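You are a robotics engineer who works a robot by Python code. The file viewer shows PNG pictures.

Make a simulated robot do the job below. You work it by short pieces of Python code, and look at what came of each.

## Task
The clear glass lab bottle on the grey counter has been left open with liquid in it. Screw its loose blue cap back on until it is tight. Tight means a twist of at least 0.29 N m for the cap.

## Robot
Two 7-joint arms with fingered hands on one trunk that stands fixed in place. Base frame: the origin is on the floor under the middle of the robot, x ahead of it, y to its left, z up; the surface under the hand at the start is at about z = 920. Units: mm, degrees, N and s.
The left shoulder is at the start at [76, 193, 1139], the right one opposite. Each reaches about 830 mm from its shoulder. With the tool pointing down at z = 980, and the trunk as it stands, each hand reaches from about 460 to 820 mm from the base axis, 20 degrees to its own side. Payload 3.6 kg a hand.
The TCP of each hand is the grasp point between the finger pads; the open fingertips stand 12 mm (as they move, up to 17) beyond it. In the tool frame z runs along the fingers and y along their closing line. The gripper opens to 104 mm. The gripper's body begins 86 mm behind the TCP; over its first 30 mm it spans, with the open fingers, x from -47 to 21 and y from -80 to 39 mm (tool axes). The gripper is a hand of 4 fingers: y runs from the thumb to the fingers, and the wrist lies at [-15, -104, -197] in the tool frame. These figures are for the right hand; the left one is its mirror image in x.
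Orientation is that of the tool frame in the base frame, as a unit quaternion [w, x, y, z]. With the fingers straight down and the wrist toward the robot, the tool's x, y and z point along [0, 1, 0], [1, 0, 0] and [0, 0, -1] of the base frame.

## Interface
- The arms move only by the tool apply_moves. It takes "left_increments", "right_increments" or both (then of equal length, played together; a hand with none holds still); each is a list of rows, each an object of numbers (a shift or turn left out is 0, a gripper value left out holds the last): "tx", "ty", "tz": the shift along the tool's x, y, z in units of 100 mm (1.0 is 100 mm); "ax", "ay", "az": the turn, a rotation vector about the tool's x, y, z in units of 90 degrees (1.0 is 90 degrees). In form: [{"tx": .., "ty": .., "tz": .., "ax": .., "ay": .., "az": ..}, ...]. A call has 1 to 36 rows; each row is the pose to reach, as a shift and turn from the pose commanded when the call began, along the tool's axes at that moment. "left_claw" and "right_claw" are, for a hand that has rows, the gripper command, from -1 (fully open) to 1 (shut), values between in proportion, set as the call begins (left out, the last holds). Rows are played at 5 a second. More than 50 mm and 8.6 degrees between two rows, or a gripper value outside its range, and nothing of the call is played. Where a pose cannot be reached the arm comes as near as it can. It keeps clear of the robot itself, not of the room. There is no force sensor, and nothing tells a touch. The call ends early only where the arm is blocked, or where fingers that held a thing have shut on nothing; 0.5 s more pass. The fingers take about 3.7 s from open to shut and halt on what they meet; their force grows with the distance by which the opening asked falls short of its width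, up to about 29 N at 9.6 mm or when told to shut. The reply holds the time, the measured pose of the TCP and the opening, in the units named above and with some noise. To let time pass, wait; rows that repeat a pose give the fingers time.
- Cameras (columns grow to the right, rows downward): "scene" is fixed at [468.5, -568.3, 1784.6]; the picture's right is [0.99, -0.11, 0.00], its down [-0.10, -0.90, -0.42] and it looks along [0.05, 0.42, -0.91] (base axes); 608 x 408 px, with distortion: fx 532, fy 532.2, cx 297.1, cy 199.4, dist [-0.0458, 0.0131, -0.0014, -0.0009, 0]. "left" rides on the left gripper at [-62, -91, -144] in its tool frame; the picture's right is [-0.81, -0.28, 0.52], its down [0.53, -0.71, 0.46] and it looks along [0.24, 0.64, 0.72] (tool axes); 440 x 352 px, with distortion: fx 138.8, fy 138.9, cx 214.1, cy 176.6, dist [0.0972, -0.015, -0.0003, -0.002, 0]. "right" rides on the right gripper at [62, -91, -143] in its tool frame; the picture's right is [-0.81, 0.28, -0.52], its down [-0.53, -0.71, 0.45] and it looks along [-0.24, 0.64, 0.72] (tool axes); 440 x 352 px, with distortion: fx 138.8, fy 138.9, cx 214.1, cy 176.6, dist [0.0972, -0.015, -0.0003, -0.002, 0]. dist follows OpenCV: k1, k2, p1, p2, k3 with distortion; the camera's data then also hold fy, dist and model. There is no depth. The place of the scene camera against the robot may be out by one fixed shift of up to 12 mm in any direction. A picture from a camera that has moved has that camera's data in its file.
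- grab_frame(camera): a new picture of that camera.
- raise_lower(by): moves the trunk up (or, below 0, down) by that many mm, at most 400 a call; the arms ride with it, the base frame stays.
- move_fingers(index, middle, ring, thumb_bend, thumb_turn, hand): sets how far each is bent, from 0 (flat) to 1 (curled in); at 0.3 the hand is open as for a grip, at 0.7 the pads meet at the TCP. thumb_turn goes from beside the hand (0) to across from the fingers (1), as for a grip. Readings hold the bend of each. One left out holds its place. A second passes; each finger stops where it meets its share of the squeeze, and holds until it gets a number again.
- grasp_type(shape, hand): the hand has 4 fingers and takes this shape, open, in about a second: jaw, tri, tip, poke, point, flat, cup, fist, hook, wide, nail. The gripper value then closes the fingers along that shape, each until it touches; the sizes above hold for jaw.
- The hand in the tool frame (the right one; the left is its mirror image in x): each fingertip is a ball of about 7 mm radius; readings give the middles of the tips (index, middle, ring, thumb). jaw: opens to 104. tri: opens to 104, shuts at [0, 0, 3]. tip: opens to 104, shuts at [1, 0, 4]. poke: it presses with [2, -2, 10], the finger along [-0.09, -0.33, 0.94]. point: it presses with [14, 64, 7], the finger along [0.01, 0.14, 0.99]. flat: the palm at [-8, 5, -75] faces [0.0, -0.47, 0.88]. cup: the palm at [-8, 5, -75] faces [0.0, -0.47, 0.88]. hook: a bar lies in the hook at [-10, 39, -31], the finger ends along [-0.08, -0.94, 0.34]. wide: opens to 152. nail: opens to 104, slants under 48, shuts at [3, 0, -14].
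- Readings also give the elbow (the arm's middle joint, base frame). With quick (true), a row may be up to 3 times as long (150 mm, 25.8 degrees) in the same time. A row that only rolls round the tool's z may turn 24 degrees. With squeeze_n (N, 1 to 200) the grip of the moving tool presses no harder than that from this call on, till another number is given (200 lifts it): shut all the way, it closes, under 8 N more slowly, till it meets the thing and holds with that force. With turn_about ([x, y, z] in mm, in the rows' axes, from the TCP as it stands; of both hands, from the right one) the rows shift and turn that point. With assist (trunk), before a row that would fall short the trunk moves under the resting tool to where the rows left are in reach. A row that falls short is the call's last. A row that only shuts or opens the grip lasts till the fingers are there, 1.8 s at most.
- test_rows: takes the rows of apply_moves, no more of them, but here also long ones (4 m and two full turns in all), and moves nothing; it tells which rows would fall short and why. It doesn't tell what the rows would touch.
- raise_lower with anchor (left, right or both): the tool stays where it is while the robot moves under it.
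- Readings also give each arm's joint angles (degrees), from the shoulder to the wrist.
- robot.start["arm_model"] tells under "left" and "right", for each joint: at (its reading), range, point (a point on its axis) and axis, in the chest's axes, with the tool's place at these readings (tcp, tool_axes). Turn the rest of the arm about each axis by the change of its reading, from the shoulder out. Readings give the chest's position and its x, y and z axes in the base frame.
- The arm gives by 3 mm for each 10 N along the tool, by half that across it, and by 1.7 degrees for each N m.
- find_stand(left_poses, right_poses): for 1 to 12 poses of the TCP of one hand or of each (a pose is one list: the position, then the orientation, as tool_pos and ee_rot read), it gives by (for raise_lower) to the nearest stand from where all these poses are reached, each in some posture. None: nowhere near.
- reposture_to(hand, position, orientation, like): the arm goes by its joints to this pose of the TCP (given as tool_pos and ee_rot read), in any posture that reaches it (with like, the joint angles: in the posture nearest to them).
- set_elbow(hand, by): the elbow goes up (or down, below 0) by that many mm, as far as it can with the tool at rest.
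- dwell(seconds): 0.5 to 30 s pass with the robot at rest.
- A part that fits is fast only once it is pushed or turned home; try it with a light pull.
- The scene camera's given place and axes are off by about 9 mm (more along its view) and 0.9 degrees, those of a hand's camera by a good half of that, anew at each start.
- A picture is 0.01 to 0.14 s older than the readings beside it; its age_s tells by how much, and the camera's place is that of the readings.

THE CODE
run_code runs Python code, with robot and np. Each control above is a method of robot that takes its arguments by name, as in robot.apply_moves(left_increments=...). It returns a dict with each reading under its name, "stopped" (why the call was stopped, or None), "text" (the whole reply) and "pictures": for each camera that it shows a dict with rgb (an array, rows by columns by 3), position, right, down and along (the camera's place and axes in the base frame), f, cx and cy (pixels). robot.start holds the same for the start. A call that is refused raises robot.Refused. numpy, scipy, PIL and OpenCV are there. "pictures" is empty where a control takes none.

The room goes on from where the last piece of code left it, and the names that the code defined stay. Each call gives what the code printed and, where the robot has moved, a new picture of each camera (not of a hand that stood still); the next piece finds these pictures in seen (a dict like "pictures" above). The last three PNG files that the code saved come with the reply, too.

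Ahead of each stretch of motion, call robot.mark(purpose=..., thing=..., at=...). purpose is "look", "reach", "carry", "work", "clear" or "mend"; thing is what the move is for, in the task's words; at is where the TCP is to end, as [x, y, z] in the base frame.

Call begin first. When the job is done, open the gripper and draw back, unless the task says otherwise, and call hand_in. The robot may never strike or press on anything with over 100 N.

Request:
begin()

```text
The code runs in /workdir/runs/start0.
clock: 0.0
left_tool_pos: [411.9, -79.7, 1224.0]
left_ee_rot: [0.0, 0.706, 0.708, 0.0]
left_opening: 103.5
left_shape: jaw
left_bend: [0.3, 0.3, 0.3, 0.3, 0.97]
left_fingertips: [[-5.5, 58.5, 3.8], [10.8, 59.8, 4.0], [28.8, 60.7, 0.1], [0.6, -58.6, 1.7]]
left_joint angles: [148.7, 5.2, -64.6, 95.5, 83.1, -115.2, 86.8]
left_elbow: [344.8, 196.0, 1296.9]
right_tool_pos: [322.6, -408.0, 1185.6]
right_ee_rot: [0.001, 0.707, 0.707, 0.001]
right_opening: 103.8
right_shape: jaw
right_bend: [0.3, 0.3, 0.3, 0.3, 0.97]
right_fingertips: [[6.1, 58.5, 2.0], [-10.6, 59.3, 4.2], [-27.7, 59.2, -0.4], [0.1, -58.9, 1.7]]
right_joint angles: [10.2, 85.5, 80.3, 116.8, 98.6, -111.7, 24.1]
right_elbow: [80.2, -507.5, 1141.5]
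trunk travel left (down, up): [-373.0, 163.0]
chest position: [57.4, 0.4, 1149.6]
chest axes: [[0.864, 0.0003, -0.5036], [-0.0004, 1.0, 0.0], [0.5036, 0.0002, 0.864]]
at 0 s; pictures: scene, right, left
```

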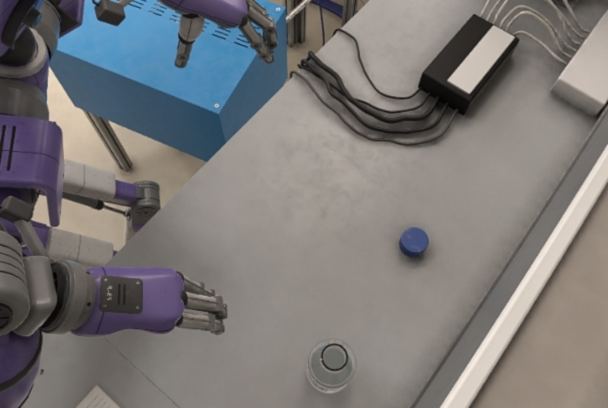

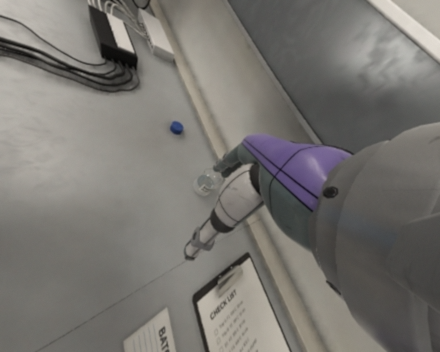

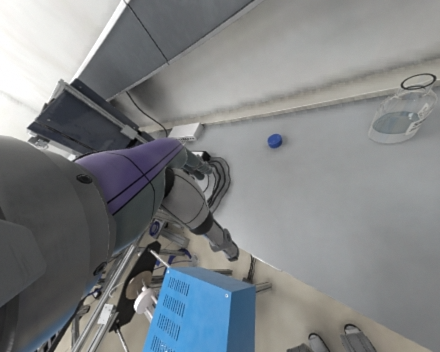

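```python
import cv2, json
from PIL import Image
from scipy.spatial.transform import Rotation as Rot
st=robot.start
print(st.keys())
for k,v in st['pictures'].items():
    print(k,{a:(b if a!='rgb' else b.shape) for a,b in v.items()})
print(json.dumps(st['arm_model'],default=lambda o:np.array(o).tolist()))
def crop(p,box,s,name):
    im=Image.fromarray(p['rgb']).crop(box); im=im.resize((im.width*s,im.height*s),Image.BICUBIC); im.save(name)
P=st['pictures']
crop(P['scene'],(280,200,460,408),5,'a.png')
crop(P['right'],(150,100,260,220),8,'b.png')
crop(P['left'],(250,50,440,170),6,'c.png')
```

```text
dict_keys(['stopped', 'text', 'clock', 'left_tool_pos', 'left_ee_rot', 'left_opening', 'left_shape', 'left_bend', 'left_fingertips', 'left_joint angles', 'left_elbow', 'right_tool_pos', 'right_ee_rot', 'right_opening', 'right_shape', 'right_bend', 'right_fingertips', 'right_joint angles', 'right_elbow', 'trunk travel left (down, up)', 'chest position', 'chest axes', 'pictures', 'arm_model'])
scene {'position': array([ 468.5, -568.3, 1784.6]), 'right': array([ 0.994 , -0.1093,  0.    ]), 'down': array([-0.0993, -0.9032, -0.4176]), 'along': array([ 0.0456,  0.4151, -0.9086]), 'f': 532.0, 'cx': 297.1, 'cy': 199.4, 'fy': 532.2, 'dist': array([-0.0458,  0.0131, -0.0014, -0.0009,  0.    ]), 'model': 'radial', 'age_s': 0.025, 'rgb': (408, 608, 3)}
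right {'position': array([ 230.3, -346.3, 1329.3]), 'right': array([ 0.276 , -0.8077,  0.521 ]), 'down': array([-0.711 , -0.5363, -0.4548]), 'along': array([ 0.6467, -0.2449, -0.7224]), 'f': 138.8, 'cx': 214.1, 'cy': 176.6, 'fy': 138.9, 'dist': array([ 0.0972, -0.015 , -0.0003, -0.002 ,  0.    ]), 'model': 'radial', 'age_s': 0.014, 'rgb': (352, 440, 3)}
left {'position': array([ 323. , -142.7, 1365.8]), 'right': array([-0.2737, -0.8107, -0.5176]), 'down': array([-0.7141,  0.5318, -0.4553]), 'along': array([ 0.6443,  0.245 , -0.7244]), 'f': 138.8, 'cx': 214.1, 'cy': 176.6, 'fy': 138.9, 'dist': array([ 0.0972, -0.015 , -0.0003, -0.002 ,  0.    ]), 'model': 'radial', 'age_s': 0.045, 'rgb': (352, 440, 3)}
{"left": {"at": [148.66, 5.24, -64.55, 95.47, 83.13, -115.17, 86.83], "range": [[-66.0, 170.0], [-23.0, 147.0], [-147.0, 147.0], [2.0, 144.0], [-164.0, 164.0], [-115.0, 115.0], [-172.0, 172.0]], "point": [[20.0, 124.6, 0.0], [20.0, 192.6, 0.0], [68.5, 201.1, 79.6], [172.1, 194.9, 273.9], [152.0, 111.7, 318.9], [79.1, -65.3, 360.3], [129.8, -65.3, 339.0]], "axis": [[0.0, -1.0, 0.0], [-0.8541, 0.0, 0.5201], [-0.5179, -0.0913, -0.8506], [0.7916, -0.4279, -0.4361], [0.3721, 0.9038, -0.2114], [-0.3864, -0.0563, -0.9206], [-0.9221, -0.0004, 0.3871]], "slides": [false, false, false, false, false, false, false], "tcp": [268.7, -80.2, 242.5], "tool_axes": [[-0.0008, 1.0, -0.0007], [0.864, 0.001, 0.5035], [0.5035, -0.0002, -0.864]]}, "right": {"at": [10.2, 85.49, 80.34, 116.81, 98.63, -111.71, 24.1], "range": [[-66.0, 170.0], [-23.0, 147.0], [-147.0, 147.0], [2.0, 144.0], [-164.0, 164.0], [-115.0, 115.0], [-172.0, 172.0]], "point": [[20.0, -124.6, 0.0], [20.0, -192.6, 0.0], [21.3, -285.9, -7.2], [24.1, -505.9, 4.9], [23.0, -497.8, 101.2], [20.2, -423.3, 282.3], [71.0, -423.3, 261.1]],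 "axis": [[0.0, -1.0, 0.0], [-0.9842, 0.0, -0.177], [0.0139, -0.9969, -0.0774], [-0.9999, -0.0132, -0.0099], [-0.0142, 0.3805, 0.9247], [0.1583, -0.9122, 0.3779], [0.9225, 0.0002, -0.386]], "slides": [false, false, false, false, false, false, false], "tcp": [209.9, -408.3, 164.7], "tool_axes": [[-0.0008, 1.0, -0.0013], [0.8634, 0.0014, 0.5044], [0.5044, -0.0007, -0.8634]]}}
at 0 s; pictures: a.png, b.png, c.png
```

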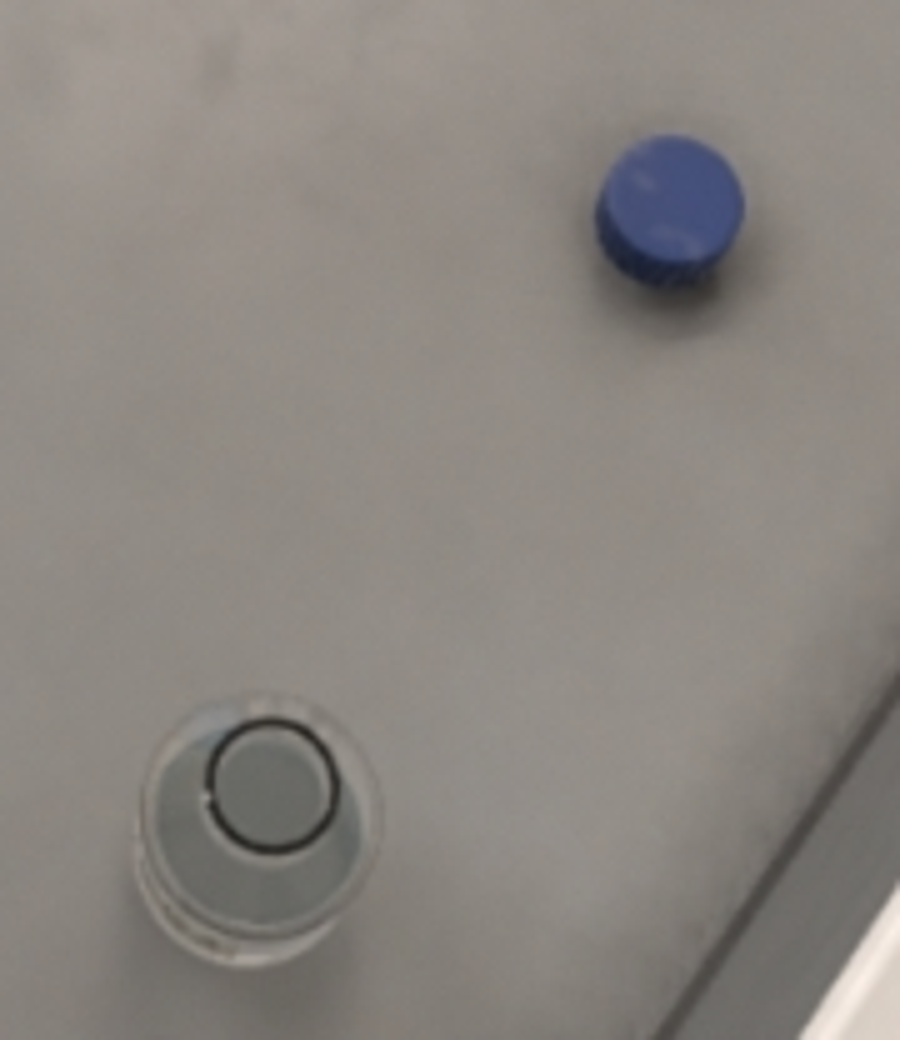

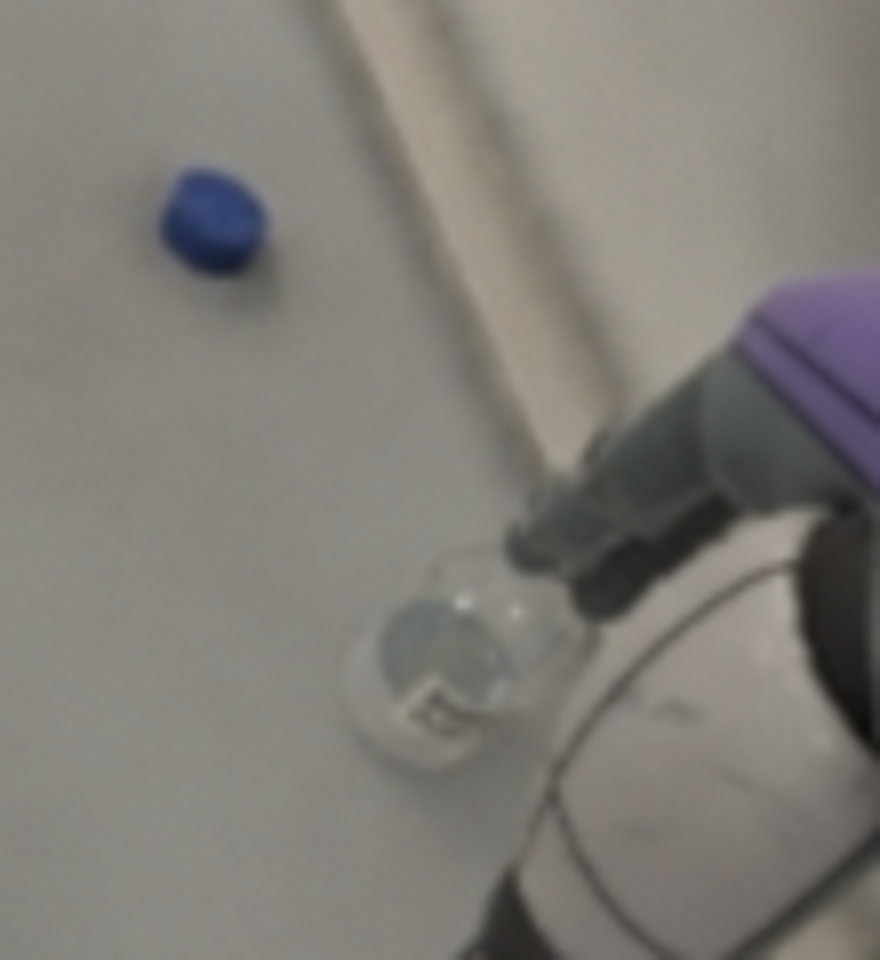

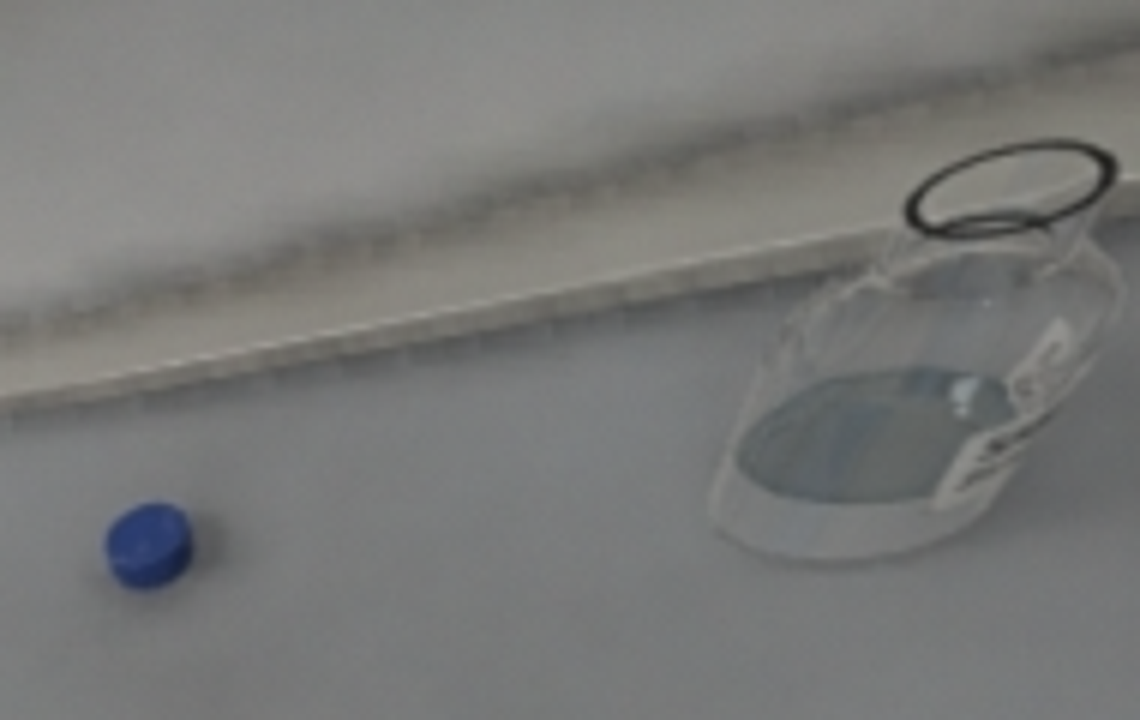

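```python
np.set_printoptions(precision=2,suppress=True,linewidth=150)
def KD(p): return np.array([[p['f'],0,p['cx']],[0,p['fy'],p['cy']],[0,0,1.]]),np.array(p['dist'],float)
def RC(p): return np.array([p['right'],p['down'],p['along']],float)
def ray(p,u,v):
    K,D=KD(p)
    from scipy.optimize import least_squares
    def f(x): return cv2.projectPoints(np.array([[x[0],x[1],1.]]),np.zeros(3),np.zeros(3),K,D)[0].ravel()-[u,v]
    x=least_squares(f,[(u-p['cx'])/p['f']*.9,(v-p['cy'])/p['f']*.9]).x
    d=RC(p).T@np.array([x[0],x[1],1]); return np.array(p['position'],float),d/np.linalg.norm(d)
def proj(p,X):
    X=np.atleast_2d(np.array(X,float)); K,D=KD(p)
    Xc=(X-p['position'])@RC(p).T
    return cv2.projectPoints(Xc,np.zeros(3),np.zeros(3),K,D)[0].reshape(-1,2)
def onz(p,u,v,z):
    o,d=ray(p,u,v); return o+d*(z-o[2])/d[2]
def tri(rs):
    A=np.zeros((3,3));b=np.zeros(3)
    for o,d in rs:
        M=np.eye(3)-np.outer(d,d);A+=M;b+=M@o
    X=np.linalg.solve(A,b)
    return X,[np.linalg.norm(np.cross(X-o,d)) for o,d in rs]
def px(box,s,x,y): return box[0]+(x+.5)/s-.5, box[1]+(y+.5)/s-.5
A=(280,200);B=(150,100);C=(250,50)
capS=px(A,5,670,210);capR=px(B,8,213,221);capL=px(C,6,150,546)
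print(tri([ray(P['scene'],*capS),ray(P['right'],*capR),ray(P['left'],*capL)]))
print(tri([ray(P['scene'],*capS),ray(P['right'],*capR)]),tri([ray(P['scene'],*capS),ray(P['left'],*capL)]))
for c,q in (('scene',capS),('right',capR),('left',capL)): print(onz(P[c],*q,932))
rimS=px(A,5,273,786);rimL=px(C,6,1012,189)
print(tri([ray(P['scene'],*rimS),ray(P['left'],*rimL)]))
print('liq',tri([ray(P['scene'],*px(A,5,258,825)),ray(P['left'],*px(C,6,875,435)),ray(P['right'],*px(B,8,445,657))]))
print('base',onz(P['scene'],*px(A,5,248,860),920),onz(P['left'],*px(C,6,840,500),920),onz(P['right'],*px(B,8,420,700),920))
print('cap top', onz(P['scene'],*px(A,5,604,198),945),onz(P['scene'],*px(A,5,745,198),945))
```

```text
(array([ 703.12, -266.38,  921.59]), [np.float64(8.995631808447222), np.float64(11.578297201804547), np.float64(2.8535585658305544)])
(array([ 706.6 , -263.63,  916.81]), [np.float64(10.107196187757298), np.float64(10.107196187757356)]) (array([ 706.49, -272.06,  914.52]), [np.float64(1.8207493593868818), np.float64(1.8207493593869752)])
[ 700.32 -279.37  932.  ]
[ 694.16 -256.85  932.  ]
[ 693.4  -266.15  932.  ]
(array([ 530.16, -468.63, 1043.23]), [np.float64(0.058319526959932845), np.float64(0.058319526959981646)])
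liq (array([ 531.15, -461.52,  943.19]), [np.float64(4.851261660871137), np.float64(4.981738090184701), np.float64(8.77296411007031)])
base [ 529.5  -473.66  920.  ] [ 522.8  -456.86  920.  ] [ 520.97 -456.23  920.  ]
cap top [ 675.45 -277.06  945.  ] [ 722.89 -282.39  945.  ]
at 0 s; pictures: none, as the robot has not moved
```

```python
from PIL import ImageDraw
def q2R(q): return Rot.from_quat([q[1],q[2],q[3],q[0]]).as_matrix()
def R2q(R):
    q=Rot.from_matrix(R).as_quat(); return [float(q[3]),float(q[0]),float(q[1]),float(q[2])]
def pose(r,h): return np.array(r[h+'_tool_pos'],float),q2R(r[h+'_ee_rot'])
def tips(r,h):
    p,R=pose(r,h); return p+np.array(r[h+'_fingertips'])@R.T
def over(p,box,s,name,pts=(),curves=(),gain=None):
    a=p['rgb']
    if gain is not None:
        a=a.astype(float); c=a[box[1]:box[3],box[0]:box[2]]; lo,hi=np.percentile(c,0.5),np.percentile(c,99.8); a=np.clip((a-lo)/(hi-lo),0,1)**gain*255
    im=Image.fromarray(a.astype(np.uint8)).crop(box); im=im.resize((im.width*s,im.height*s),Image.BICUBIC)
    d=ImageDraw.Draw(im)
    T=lambda uv:[((u-box[0]+.5)*s-.5,(v-box[1]+.5)*s-.5) for u,v in uv]
    if len(pts):
        for x,y in T(proj(p,pts)): d.ellipse([x-3,y-3,x+3,y+3],outline='red')
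    for c in curves:
        for x,y in T(proj(p,c)): d.ellipse([x-1,y-1,x+1,y+1],fill='yellow')
    if name: im.save(name)
    return im
allt=np.vstack([tips(st,'left'),tips(st,'right')])
over(P['scene'],(160,260,250,350),10,'a.png',allt)
over(P['scene'],(160,0,300,90),8,'b.png',allt)
def Rz(a): return Rot.from_euler('z',a,degrees=True).as_matrix()
Rdown=np.array([[0,1,0],[1,0,0],[0,0,-1.]]).T
for yaw in (0,-30,-45,-60,-90):
    r=robot.find_stand(left_poses=[[703,-267,930]+R2q(Rz(yaw)@Rdown)]); print(yaw,r['text'])
```

```text
0 by: None
-30 by: None
-45 by: None
-60 by: None
-90 by: None
at 0 s; pictures: scene, a.png, b.png
```

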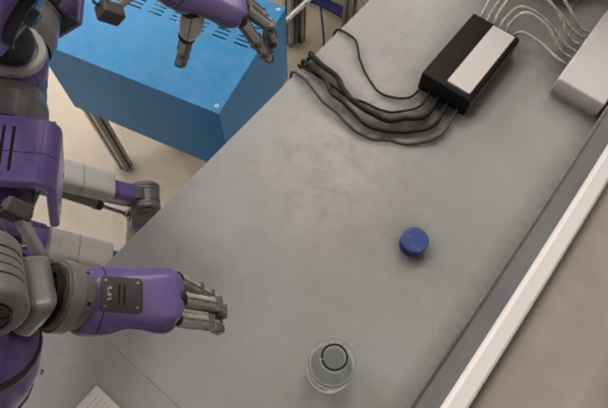

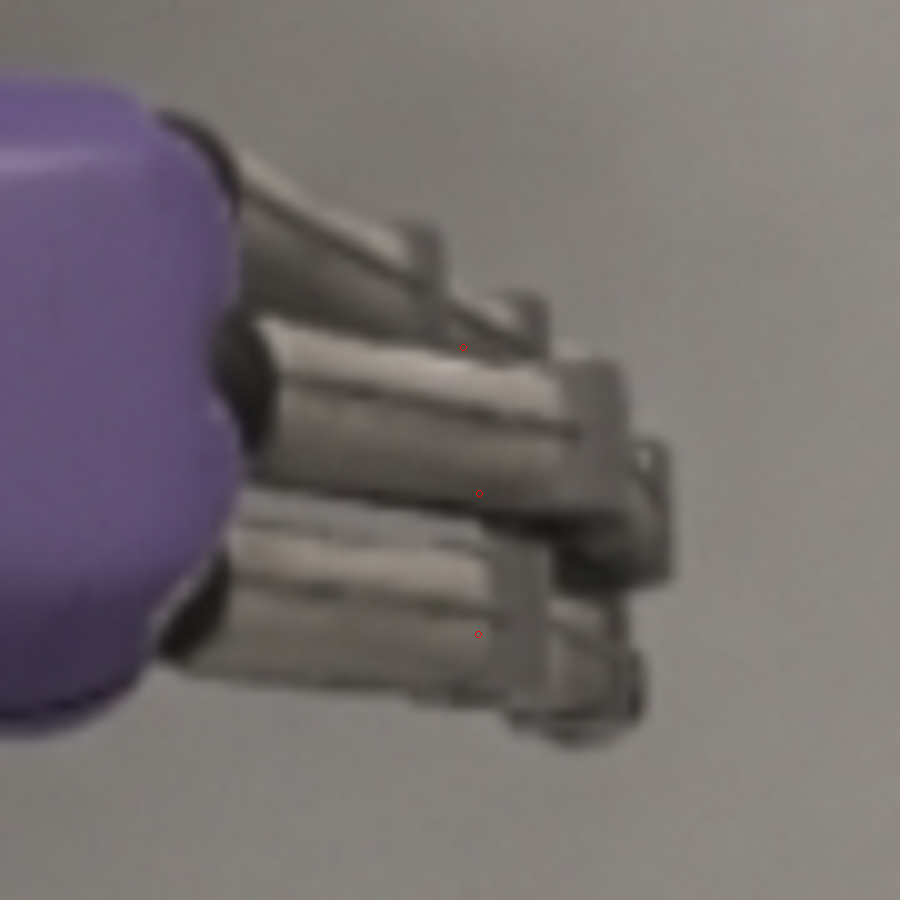

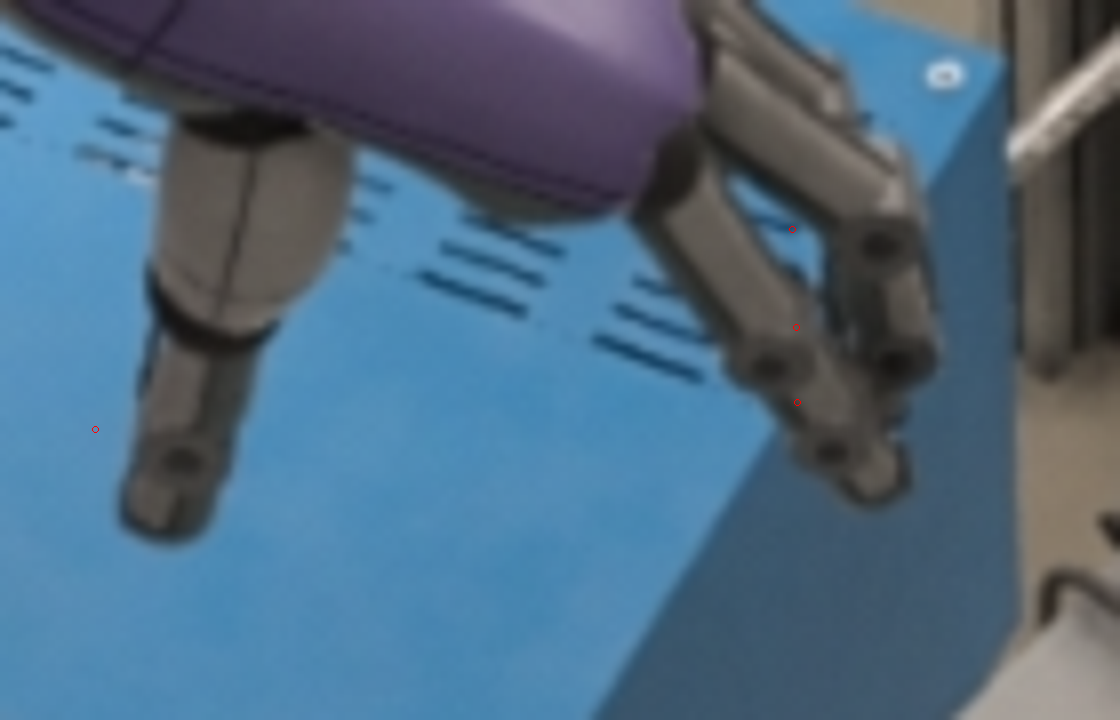

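```python
def grab(c,n=5):
    rs=[robot.grab_frame(camera=c) for i in range(n)]
    ps=[r['pictures'][c] for r in rs]
    p=dict(ps[0]); p['rgb']=np.mean([x['rgb'] for x in ps],0).round().astype(np.uint8)
    for k in ('position','right','down','along'): p[k]=np.mean([x[k] for x in ps],0)
    p['rs']=rs
    return p
V0={c:grab(c) for c in ('scene','left','right')}
print(V0['left']['rs'][0]['text'])
print([r['pictures']['left']['position'] for r in V0['left']['rs']])
over(V0['scene'],(0,0,608,408),3,'a.png',allt)
over(V0['right'],(0,0,440,352),4,'b.png',tips(st,'right'))
over(V0['left'],(0,0,440,352),4,'c.png',tips(st,'left'))
```

```text
taken
[array([ 323. , -142.7, 1365.8]), array([ 323. , -142.7, 1365.8]), array([ 323. , -142.7, 1365.8]), array([ 323. , -142.7, 1365.8]), array([ 323. , -142.7, 1365.8])]
at 0 s; pictures: a.png, b.png, c.png
```

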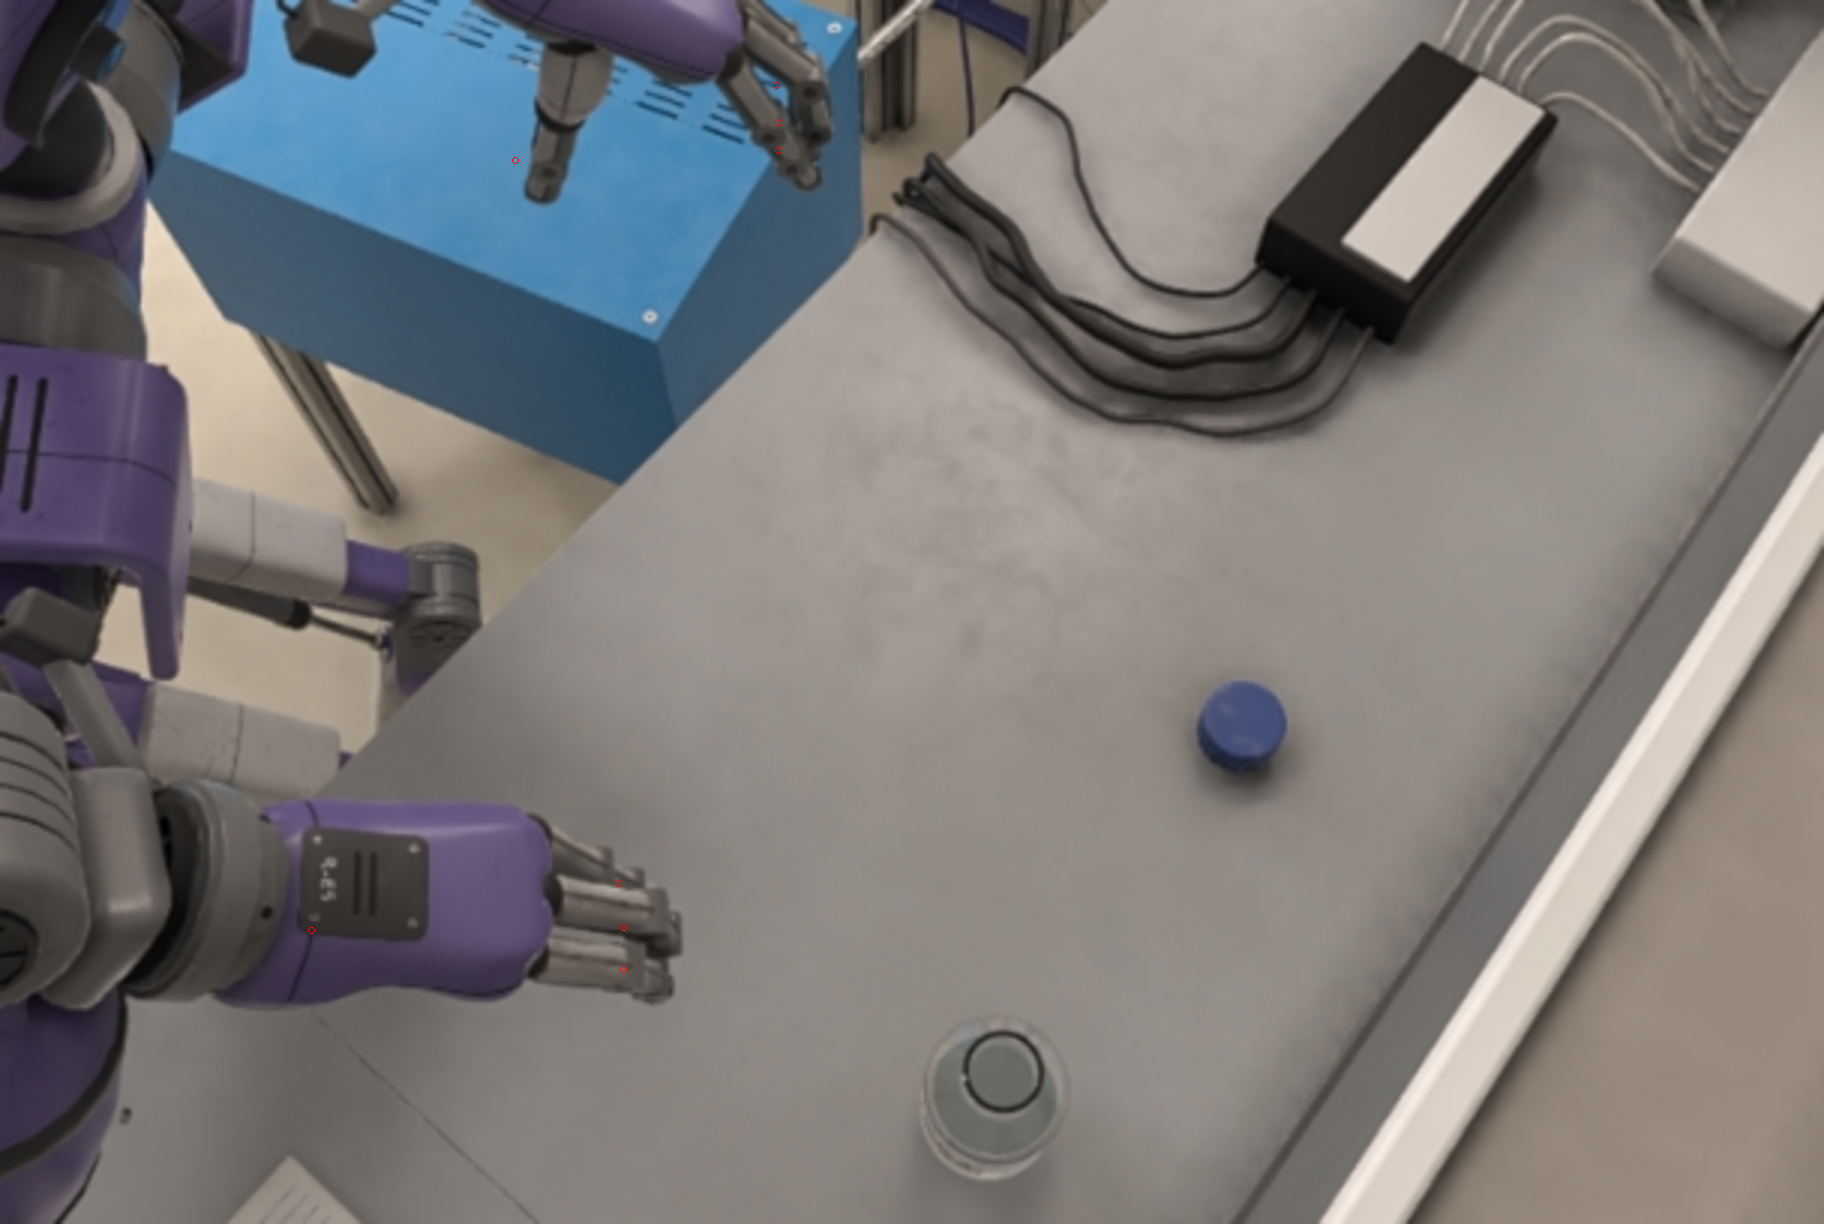

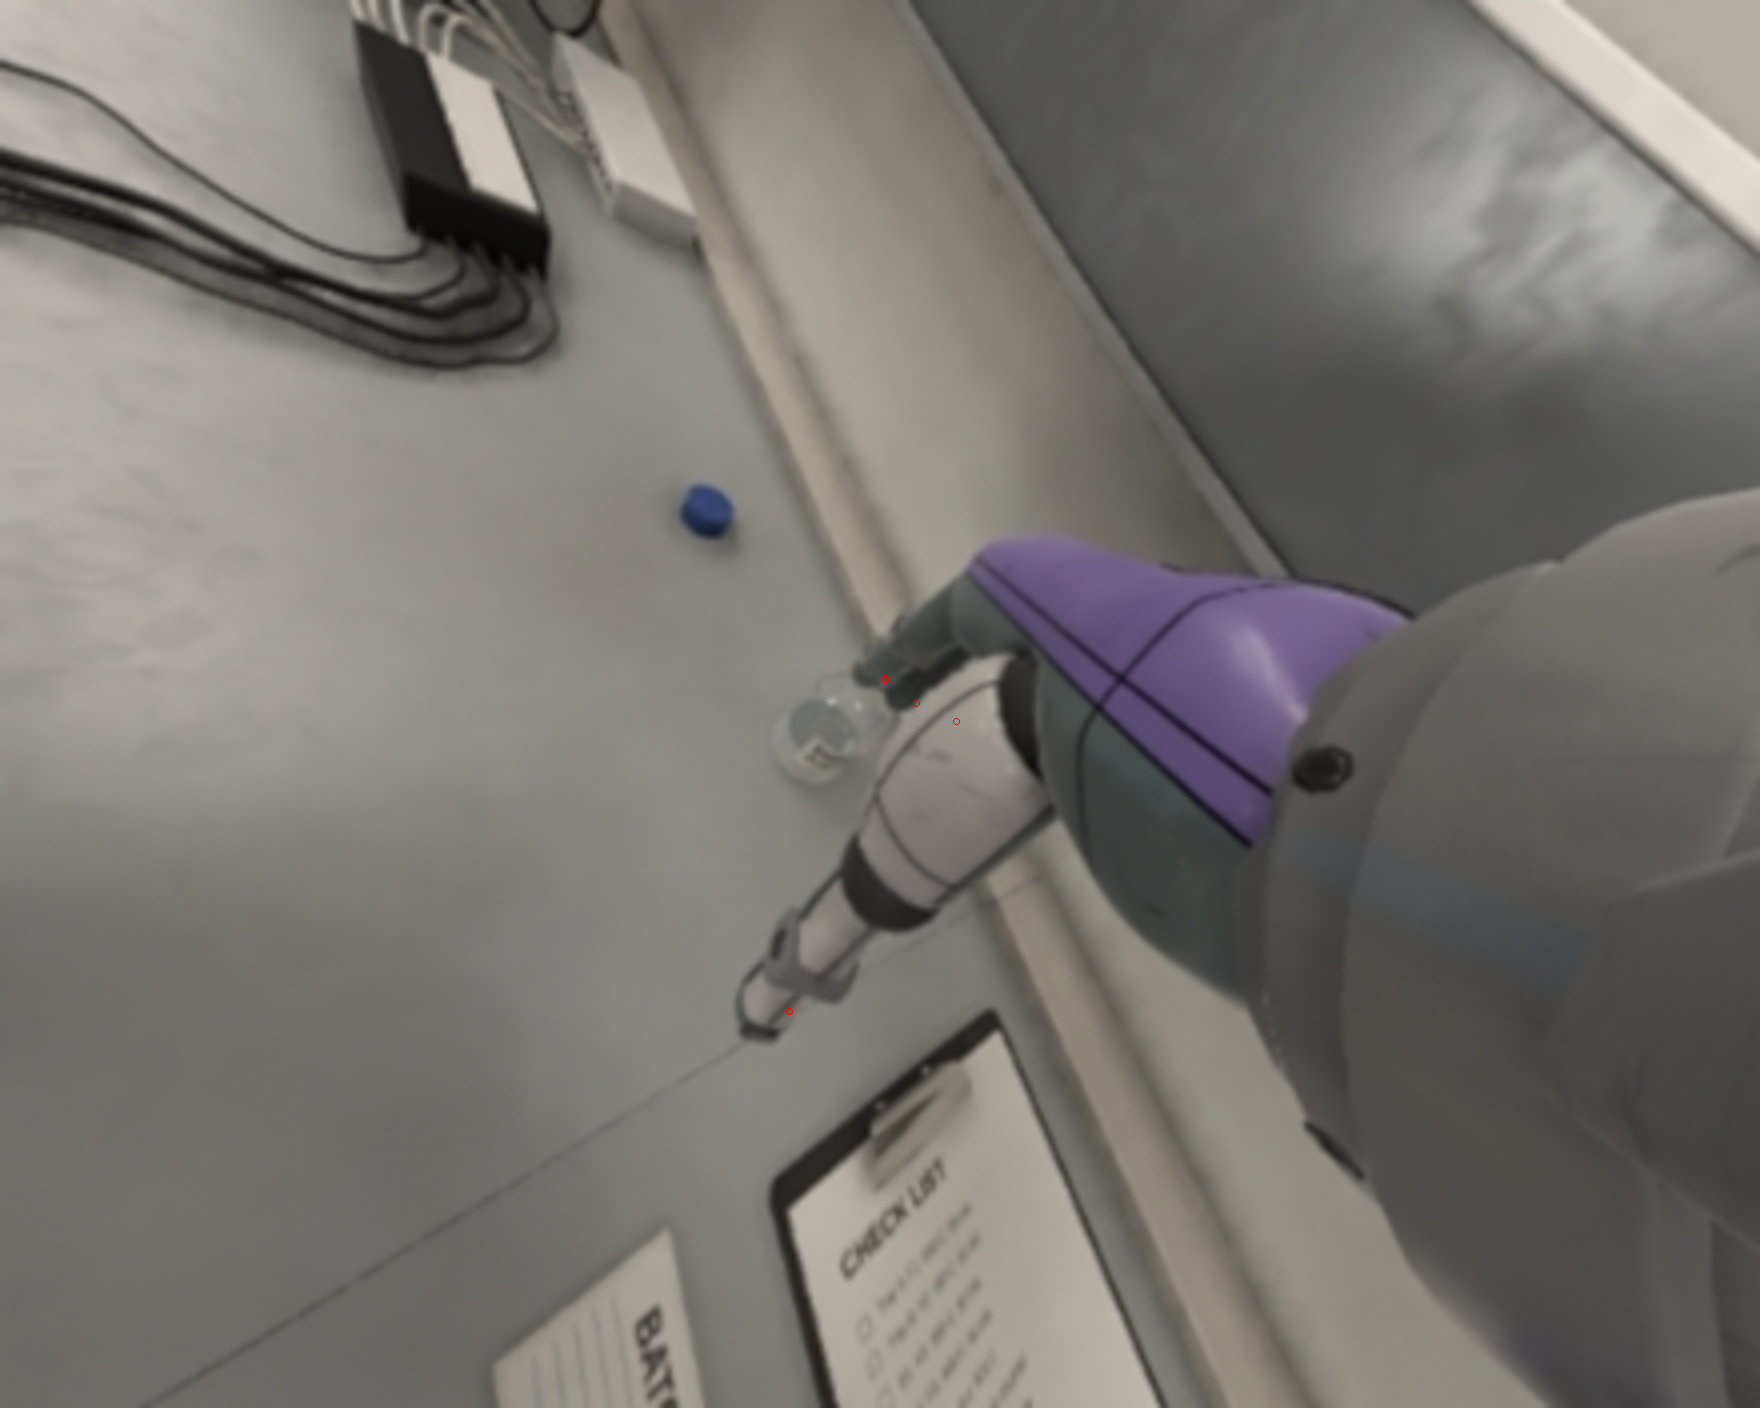

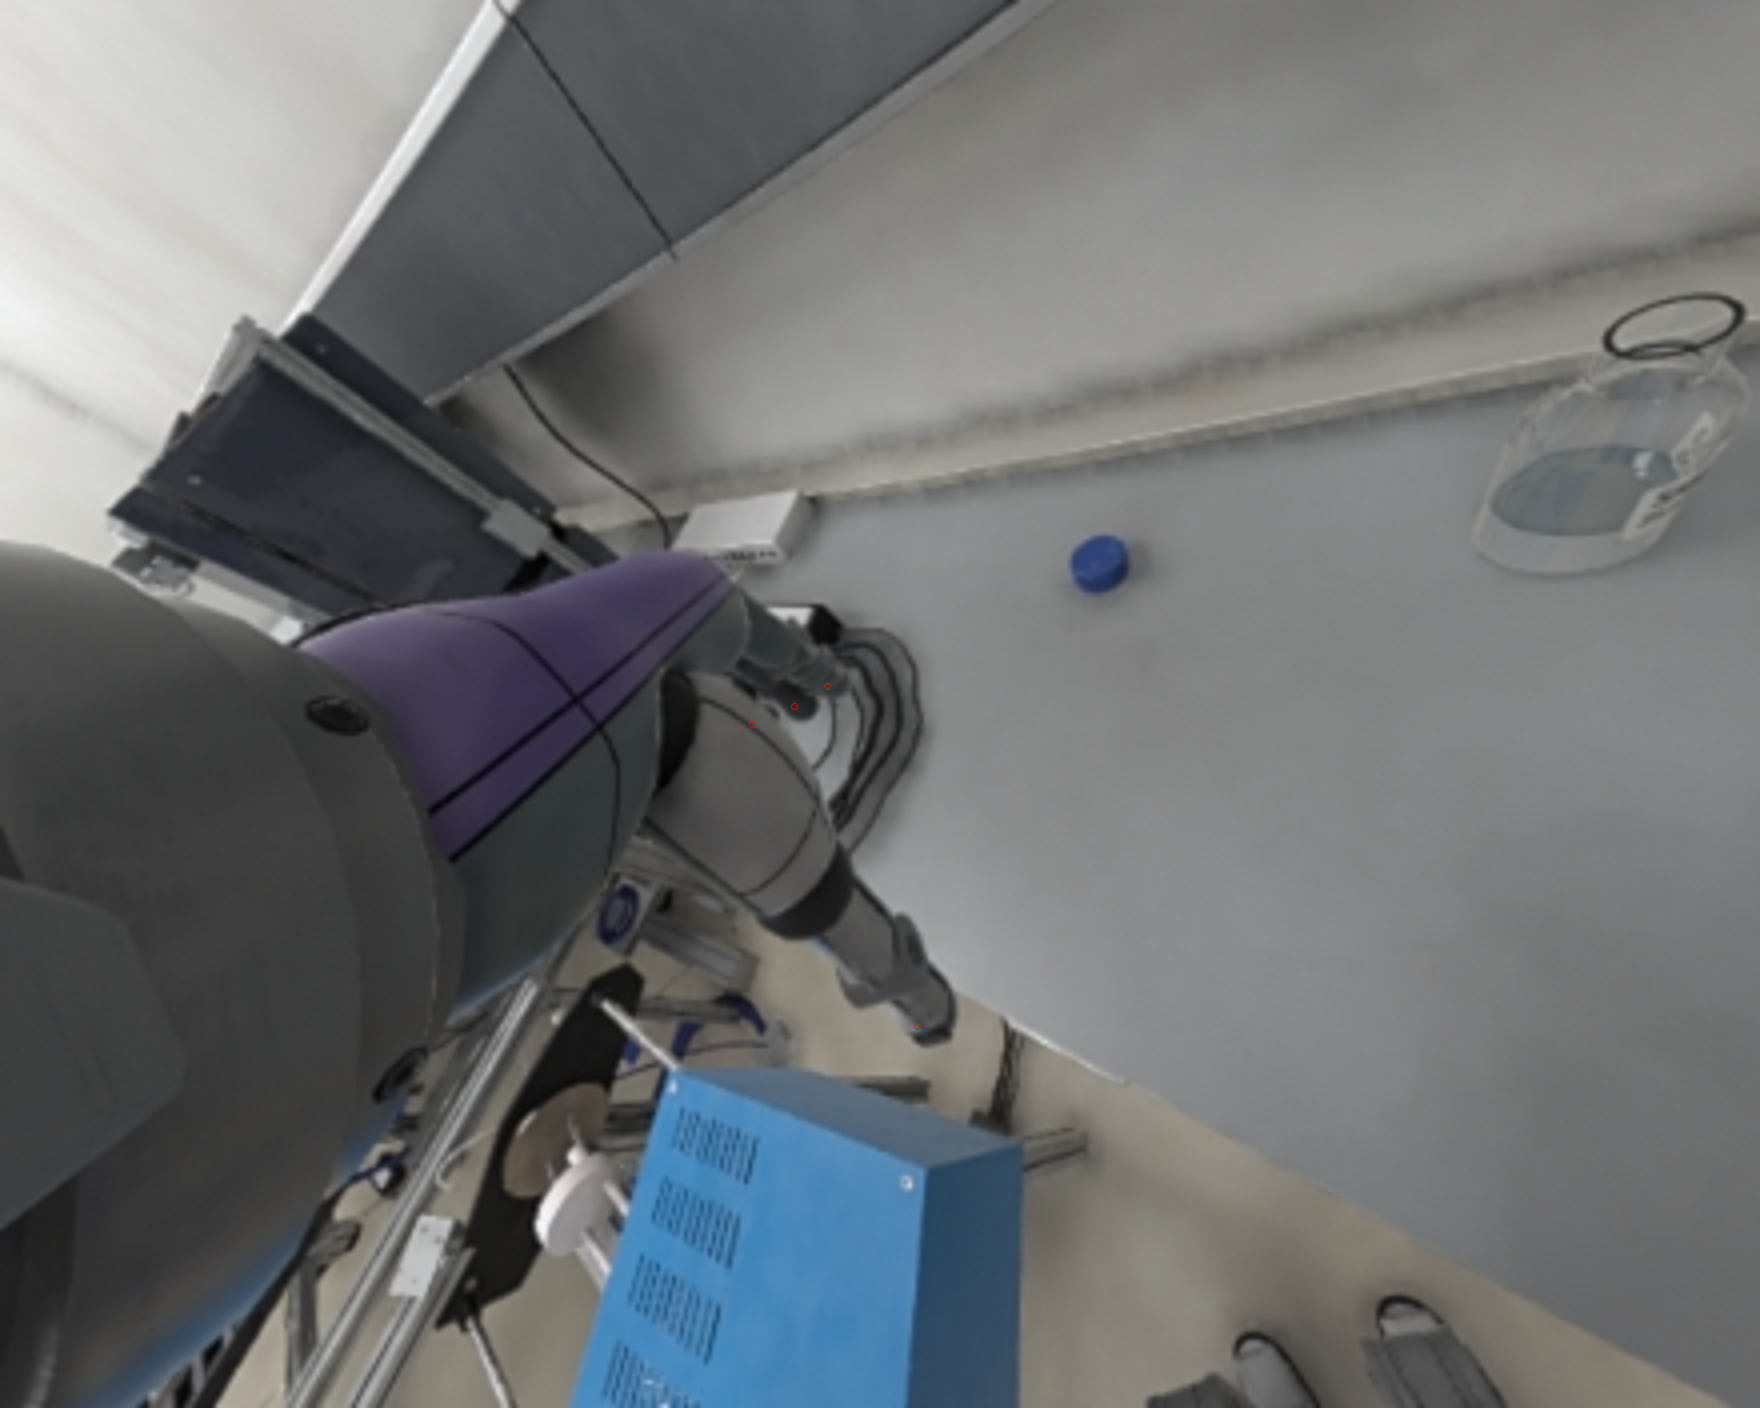

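```python
from scipy.optimize import least_squares
VIEWS={'s0':('scene',V0['scene']),'l0':('left',V0['left']),'r0':('right',V0['right'])}
CAL={c:np.zeros(6) for c in ('scene','left','right')}
def cor(p,c,x=None):
    x=CAL[c] if x is None else x
    R=RC(p); U,_,Vt=np.linalg.svd(R); R=U@Vt
    q=dict(p); q['position']=np.array(p['position'])+R.T@x[:3]
    R2=Rot.from_rotvec(np.radians(x[3:6])).as_matrix()@R
    q['right'],q['down'],q['along']=R2; return q
def VW(n): return cor(VIEWS[n][1],VIEWS[n][0])
S3=lambda x,y:px((0,0),3,x,y); H4=lambda x,y:px((0,0),4,x,y)
OBS=[] # name, view, uv, sigma
def ob(n,s=0.5,**k):
    for v,uv in k.items(): OBS.append((n,v,np.array(uv,float),s))
ob('lab1',s0=S3(1342,242),r0=H4(471,186));ob('lab2',s0=S3(1411,282),r0=H4(537,212));ob('lab3',s0=S3(1544,110),r0=H4(492,84));ob('lab4',s0=S3(1479,76),r0=H4(428,56))
ob('bb',s0=S3(1423,43),r0=H4(355,22))
ob('wb1',1,s0=S3(1675,235),r0=H4(620,181),l0=H4(778,541));ob('wb2',1,s0=S3(1652,270),r0=H4(613,217),l0=H4(782,562))
ob('paper',s0=S3(291,1156),r0=H4(668,1229))
ob('scr1',.3,s0=S3(650,317),l0=H4(906,1183));ob('scr2',.3,s0=S3(834,28),l0=H4(672,1087));ob('bc',s0=S3(658,342),l0=H4(925,1168))
ob('cap',.4,s0=capS,r0=capR,l0=capL);ob('rim',.5,s0=rimS,l0=rimL)
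KNOWN=[] # X, view, uv, sigma
tl=tips(st,'left');tr=tips(st,'right')
KNOWN+=[(tl[3],'s0',px((160,0),8,166,502),1.5),(tl[0],'s0',px((160,0),8,868,470),1.5),(tr[2],'s0',px((160,260),10,580,695),2)]
KNOWN+=[(tl[3],'l0',H4(925,1020),2),(tl[0],'l0',H4(832,682),1.5),(tl[1],'l0',H4(802,705),1.5),(tr[3],'r0',H4(767,1012),2),(tr[0],'r0',H4(870,672),1.5),(tr[1],'r0',H4(902,695),1.5)]
PTS={}
def BA(verbose=True):
    names=sorted(set(o[0] for o in OBS)); cams=['scene','left','right']
    X0=[tri([ray(VW(v),*uv) for n2,v,uv,s in OBS if n2==n])[0] for n in names]
    def f(x):
        c={k:x[6*i:6*i+6] for i,k in enumerate(cams)}; X=x[18:].reshape(-1,3)
        vs={n:cor(p,cc,c[cc]) for n,(cc,p) in VIEWS.items()}
        r=[(proj(vs[v],X[names.index(n)])[0]-uv)/s for n,v,uv,s in OBS]
        r+=[(proj(vs[v],Xk)[0]-uv)/s for Xk,v,uv,s in KNOWN]
        r+=[c['scene']/[8,8,10,.6,.6,.6],c['left']/[3,3,4,.35,.35,.35],c['right']/[3,3,4,.35,.35,.35]]
        return np.concatenate(r)
    s=least_squares(f,np.concatenate([CAL[k] for k in cams]+X0),loss='soft_l1',f_scale=2)
    for i,k in enumerate(cams): CAL[k]=s.x[6*i:6*i+6]
    sd=np.sqrt(np.diag(np.linalg.inv(s.jac.T@s.jac)))
    for i,n in enumerate(names):
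        PTS[n]=s.x[18+3*i:21+3*i]
        if verbose: print(n,PTS[n],sd[18+3*i:21+3*i],[ (v,round(float(np.linalg.norm(proj(VW(v),PTS[n])[0]-uv)),1)) for n2,v,uv,_ in OBS if n2==n])
    print(CAL,sd[:18]); print([(v,(proj(VW(v),X)[0]-uv).round(1).tolist()) for X,v,uv,_ in KNOWN])
BA()
```

```text
bb [903.77 206.37 966.85] [7.47 8.4  7.98] [('s0', 0.3), ('r0', 0.3)]
bc [352.05 180.88 730.34] [ 2.91  9.   14.1 ] [('s0', 0.0), ('l0', 0.1)]
cap [ 688.43 -260.17  938.02] [3.93 1.94 4.8 ] [('s0', 0.3), ('r0', 0.6), ('l0', 0.1)]
lab1 [805.82  40.15 974.61] [5.57 5.45 6.68] [('s0', 0.5), ('r0', 0.6)]
lab2 [840.75   4.31 976.48] [5.98 5.16 6.68] [('s0', 0.5), ('r0', 0.6)]
lab3 [960.68 126.31 981.4 ] [8.01 7.3  7.51] [('s0', 0.2), ('r0', 0.3)]
lab4 [929.27 164.14 975.34] [7.68 7.82 7.73] [('s0', 0.4), ('r0', 0.4)]
paper [ 209.37 -454.69 1050.92] [2.5  2.53 6.12] [('s0', 0.5), ('r0', 0.5)]
rim [ 520.63 -450.93 1056.14] [2.54 2.44 4.14] [('s0', 0.1), ('l0', 0.1)]
scr1 [347.38 201.11 736.39] [ 2.83  8.47 12.87] [('s0', 0.0), ('l0', 0.0)]
scr2 [518.47 485.87 742.92] [ 4.39 12.56 12.6 ] [('s0', 0.0), ('l0', 0.0)]
wb1 [1022.29   25.82  969.41] [8.93 6.23 7.59] [('s0', 0.9), ('r0', 0.7), ('l0', 1.4)]
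wb2 [1027.52   31.42  927.71] [9.33 6.54 8.4 ] [('s0', 0.2), ('r0', 0.9), ('l0', 1.3)]
{'scene': array([-9.53, -1.15, 13.4 , -1.03,  0.12,  0.3 ]), 'left': array([-1.22,  1.04, -0.56,  0.04,  0.3 , -0.22]), 'right': array([ 5.4 ,  1.98, -8.93,  0.25, -0.14,  0.41])} [3.99 4.08 5.16 0.28 0.31 0.26 1.5  1.5  2.19 0.25 0.26 0.27 1.66 1.73 2.71 0.27 0.28 0.33]
[('s0', [-1.5, -1.5]), ('s0', [-0.4, -0.4]), ('s0', [-3.5, 7.4]), ('l0', [0.3, -0.0]), ('l0', [0.4, 0.4]), ('l0', [-0.4, -0.3]), ('r0', [0.9, -7.6]), ('r0', [-0.0, 0.3]), ('r0', [-0.6, 0.4])]
at 0 s; pictures: none, as the robot has not moved
```

```python
OBS[:]=[o for o in OBS if o[0]!='paper']
for c in CAL: CAL[c]=np.zeros(6)
BA()
print(onz(VW('s0'),*S3(291,1156),920),onz(VW('r0'),*H4(668,1229),920),onz(VW('r0'),*H4(493,1362),920))
def plane(v,a,b):
    o,d1=ray(VW(v),*a);_,d2=ray(VW(v),*b);n=np.cross(d1,d2);n/=np.linalg.norm(n);return n,n@o
def line(pl):
    for y in (-500,-250,0):
        A=np.array([[n[0],n[2]] for n,d in pl]);b=np.array([d-n[1]*y for n,d in pl]);x=np.linalg.lstsq(A,b,rcond=None)[0];print('  ',x[0].round(),y,x[1].round())
print('white edge low');line([plane('s0',S3(1320,1224),S3(1824,432)),plane('r0',H4(1468,0),H4(1760,262)),plane('l0',H4(300,315),H4(520,0))])
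print('dark low edge');line([plane('s0',S3(1225,1224),S3(1824,310)),plane('r0',H4(890,0),H4(1262,572)),plane('l0',H4(425,405),H4(1055,0))])
for a in [(820,503),(1300,420),(1560,378)]: print('back',onz(VW('l0'),*H4(*a),920))
for a in [(320,795),(620,485),(1100,5)]: print('front',onz(VW('s0'),*S3(*a),920))
```

```text
bb [909.22 201.82 963.98] [6.76 7.56 7.28] [('s0', 0.1), ('r0', 0.1)]
bc [349.88 178.86 726.31] [ 2.9   8.71 13.77] [('s0', 0.0), ('l0', 0.0)]
cap [ 690.8  -265.71  934.26] [3.44 2.04 4.28] [('s0', 0.1), ('r0', 0.3), ('l0', 0.2)]
lab1 [810.26  35.77 971.79] [5.01 4.94 6.05] [('s0', 0.2), ('r0', 0.3)]
lab2 [845.83   0.27 973.04] [5.39 4.76 6.16] [('s0', 0.4), ('r0', 0.6)]
lab3 [967.38 122.68 977.48] [7.23 6.64 6.94] [('s0', 0.2), ('r0', 0.2)]
lab4 [935.4  160.28 971.77] [6.98 7.14 7.16] [('s0', 0.5), ('r0', 0.5)]
rim [ 520.06 -458.3  1054.97] [2.21 2.23 3.81] [('s0', 0.2), ('l0', 0.2)]
scr1 [345.29 199.18 732.6 ] [ 2.81  8.15 12.47] [('s0', 0.0), ('l0', 0.0)]
scr2 [520.05 490.38 732.11] [ 4.33 12.06 12.51] [('s0', 0.0), ('l0', 0.0)]
wb1 [1030.98   22.85  963.46] [8.23 5.89 7.27] [('s0', 0.6), ('r0', 0.3), ('l0', 1.4)]
wb2 [1035.47   27.7   921.89] [8.61 6.22 8.06] [('s0', 0.3), ('r0', 0.5), ('l0', 1.4)]
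{'scene': array([-7.4 , -4.43, -1.36, -0.52,  0.26, -0.07]), 'left': array([-1.74,  0.82, -3.32, -0.01, -0.09, -0.18]), 'right': array([ 4.76,  2.57,  3.43,  0.03, -0.13,  0.2 ])} [3.89 3.82 4.65 0.28 0.31 0.25 1.5  1.53 2.31 0.25 0.25 0.25 1.52 1.55 2.65 0.25 0.27 0.3 ]
[('s0', [-0.5, -0.1]), ('s0', [-1.0, 0.3]), ('s0', [-0.9, 2.7]), ('l0', [-0.5, -1.3]), ('l0', [-0.1, 0.7]), ('l0', [-0.9, 0.0]), ('r0', [-0.3, -0.9]), ('r0', [0.6, -0.1]), ('r0', [0.4, 0.4])]
[ 155.11 -442.59  920.  ] [ 212.41 -499.6   920.  ] [ 159.45 -445.44  920.  ]
white edge low
   610.0 -500 1398.0
   859.0 -250 1401.0
   1109.0 0 1404.0
dark low edge
   609.0 -500 1250.0
   858.0 -250 1250.0
   1106.0 0 1251.0
back [1108.35  -53.34  920.  ]
back [ 714.58 -454.67  920.  ]
back [ 616.98 -544.73  920.  ]
front [ 163.01 -244.68  920.  ]
front [341.81 -60.77 920.  ]
front [705.58 303.71 920.  ]
at 0 s; pictures: none, as the robot has not moved
```

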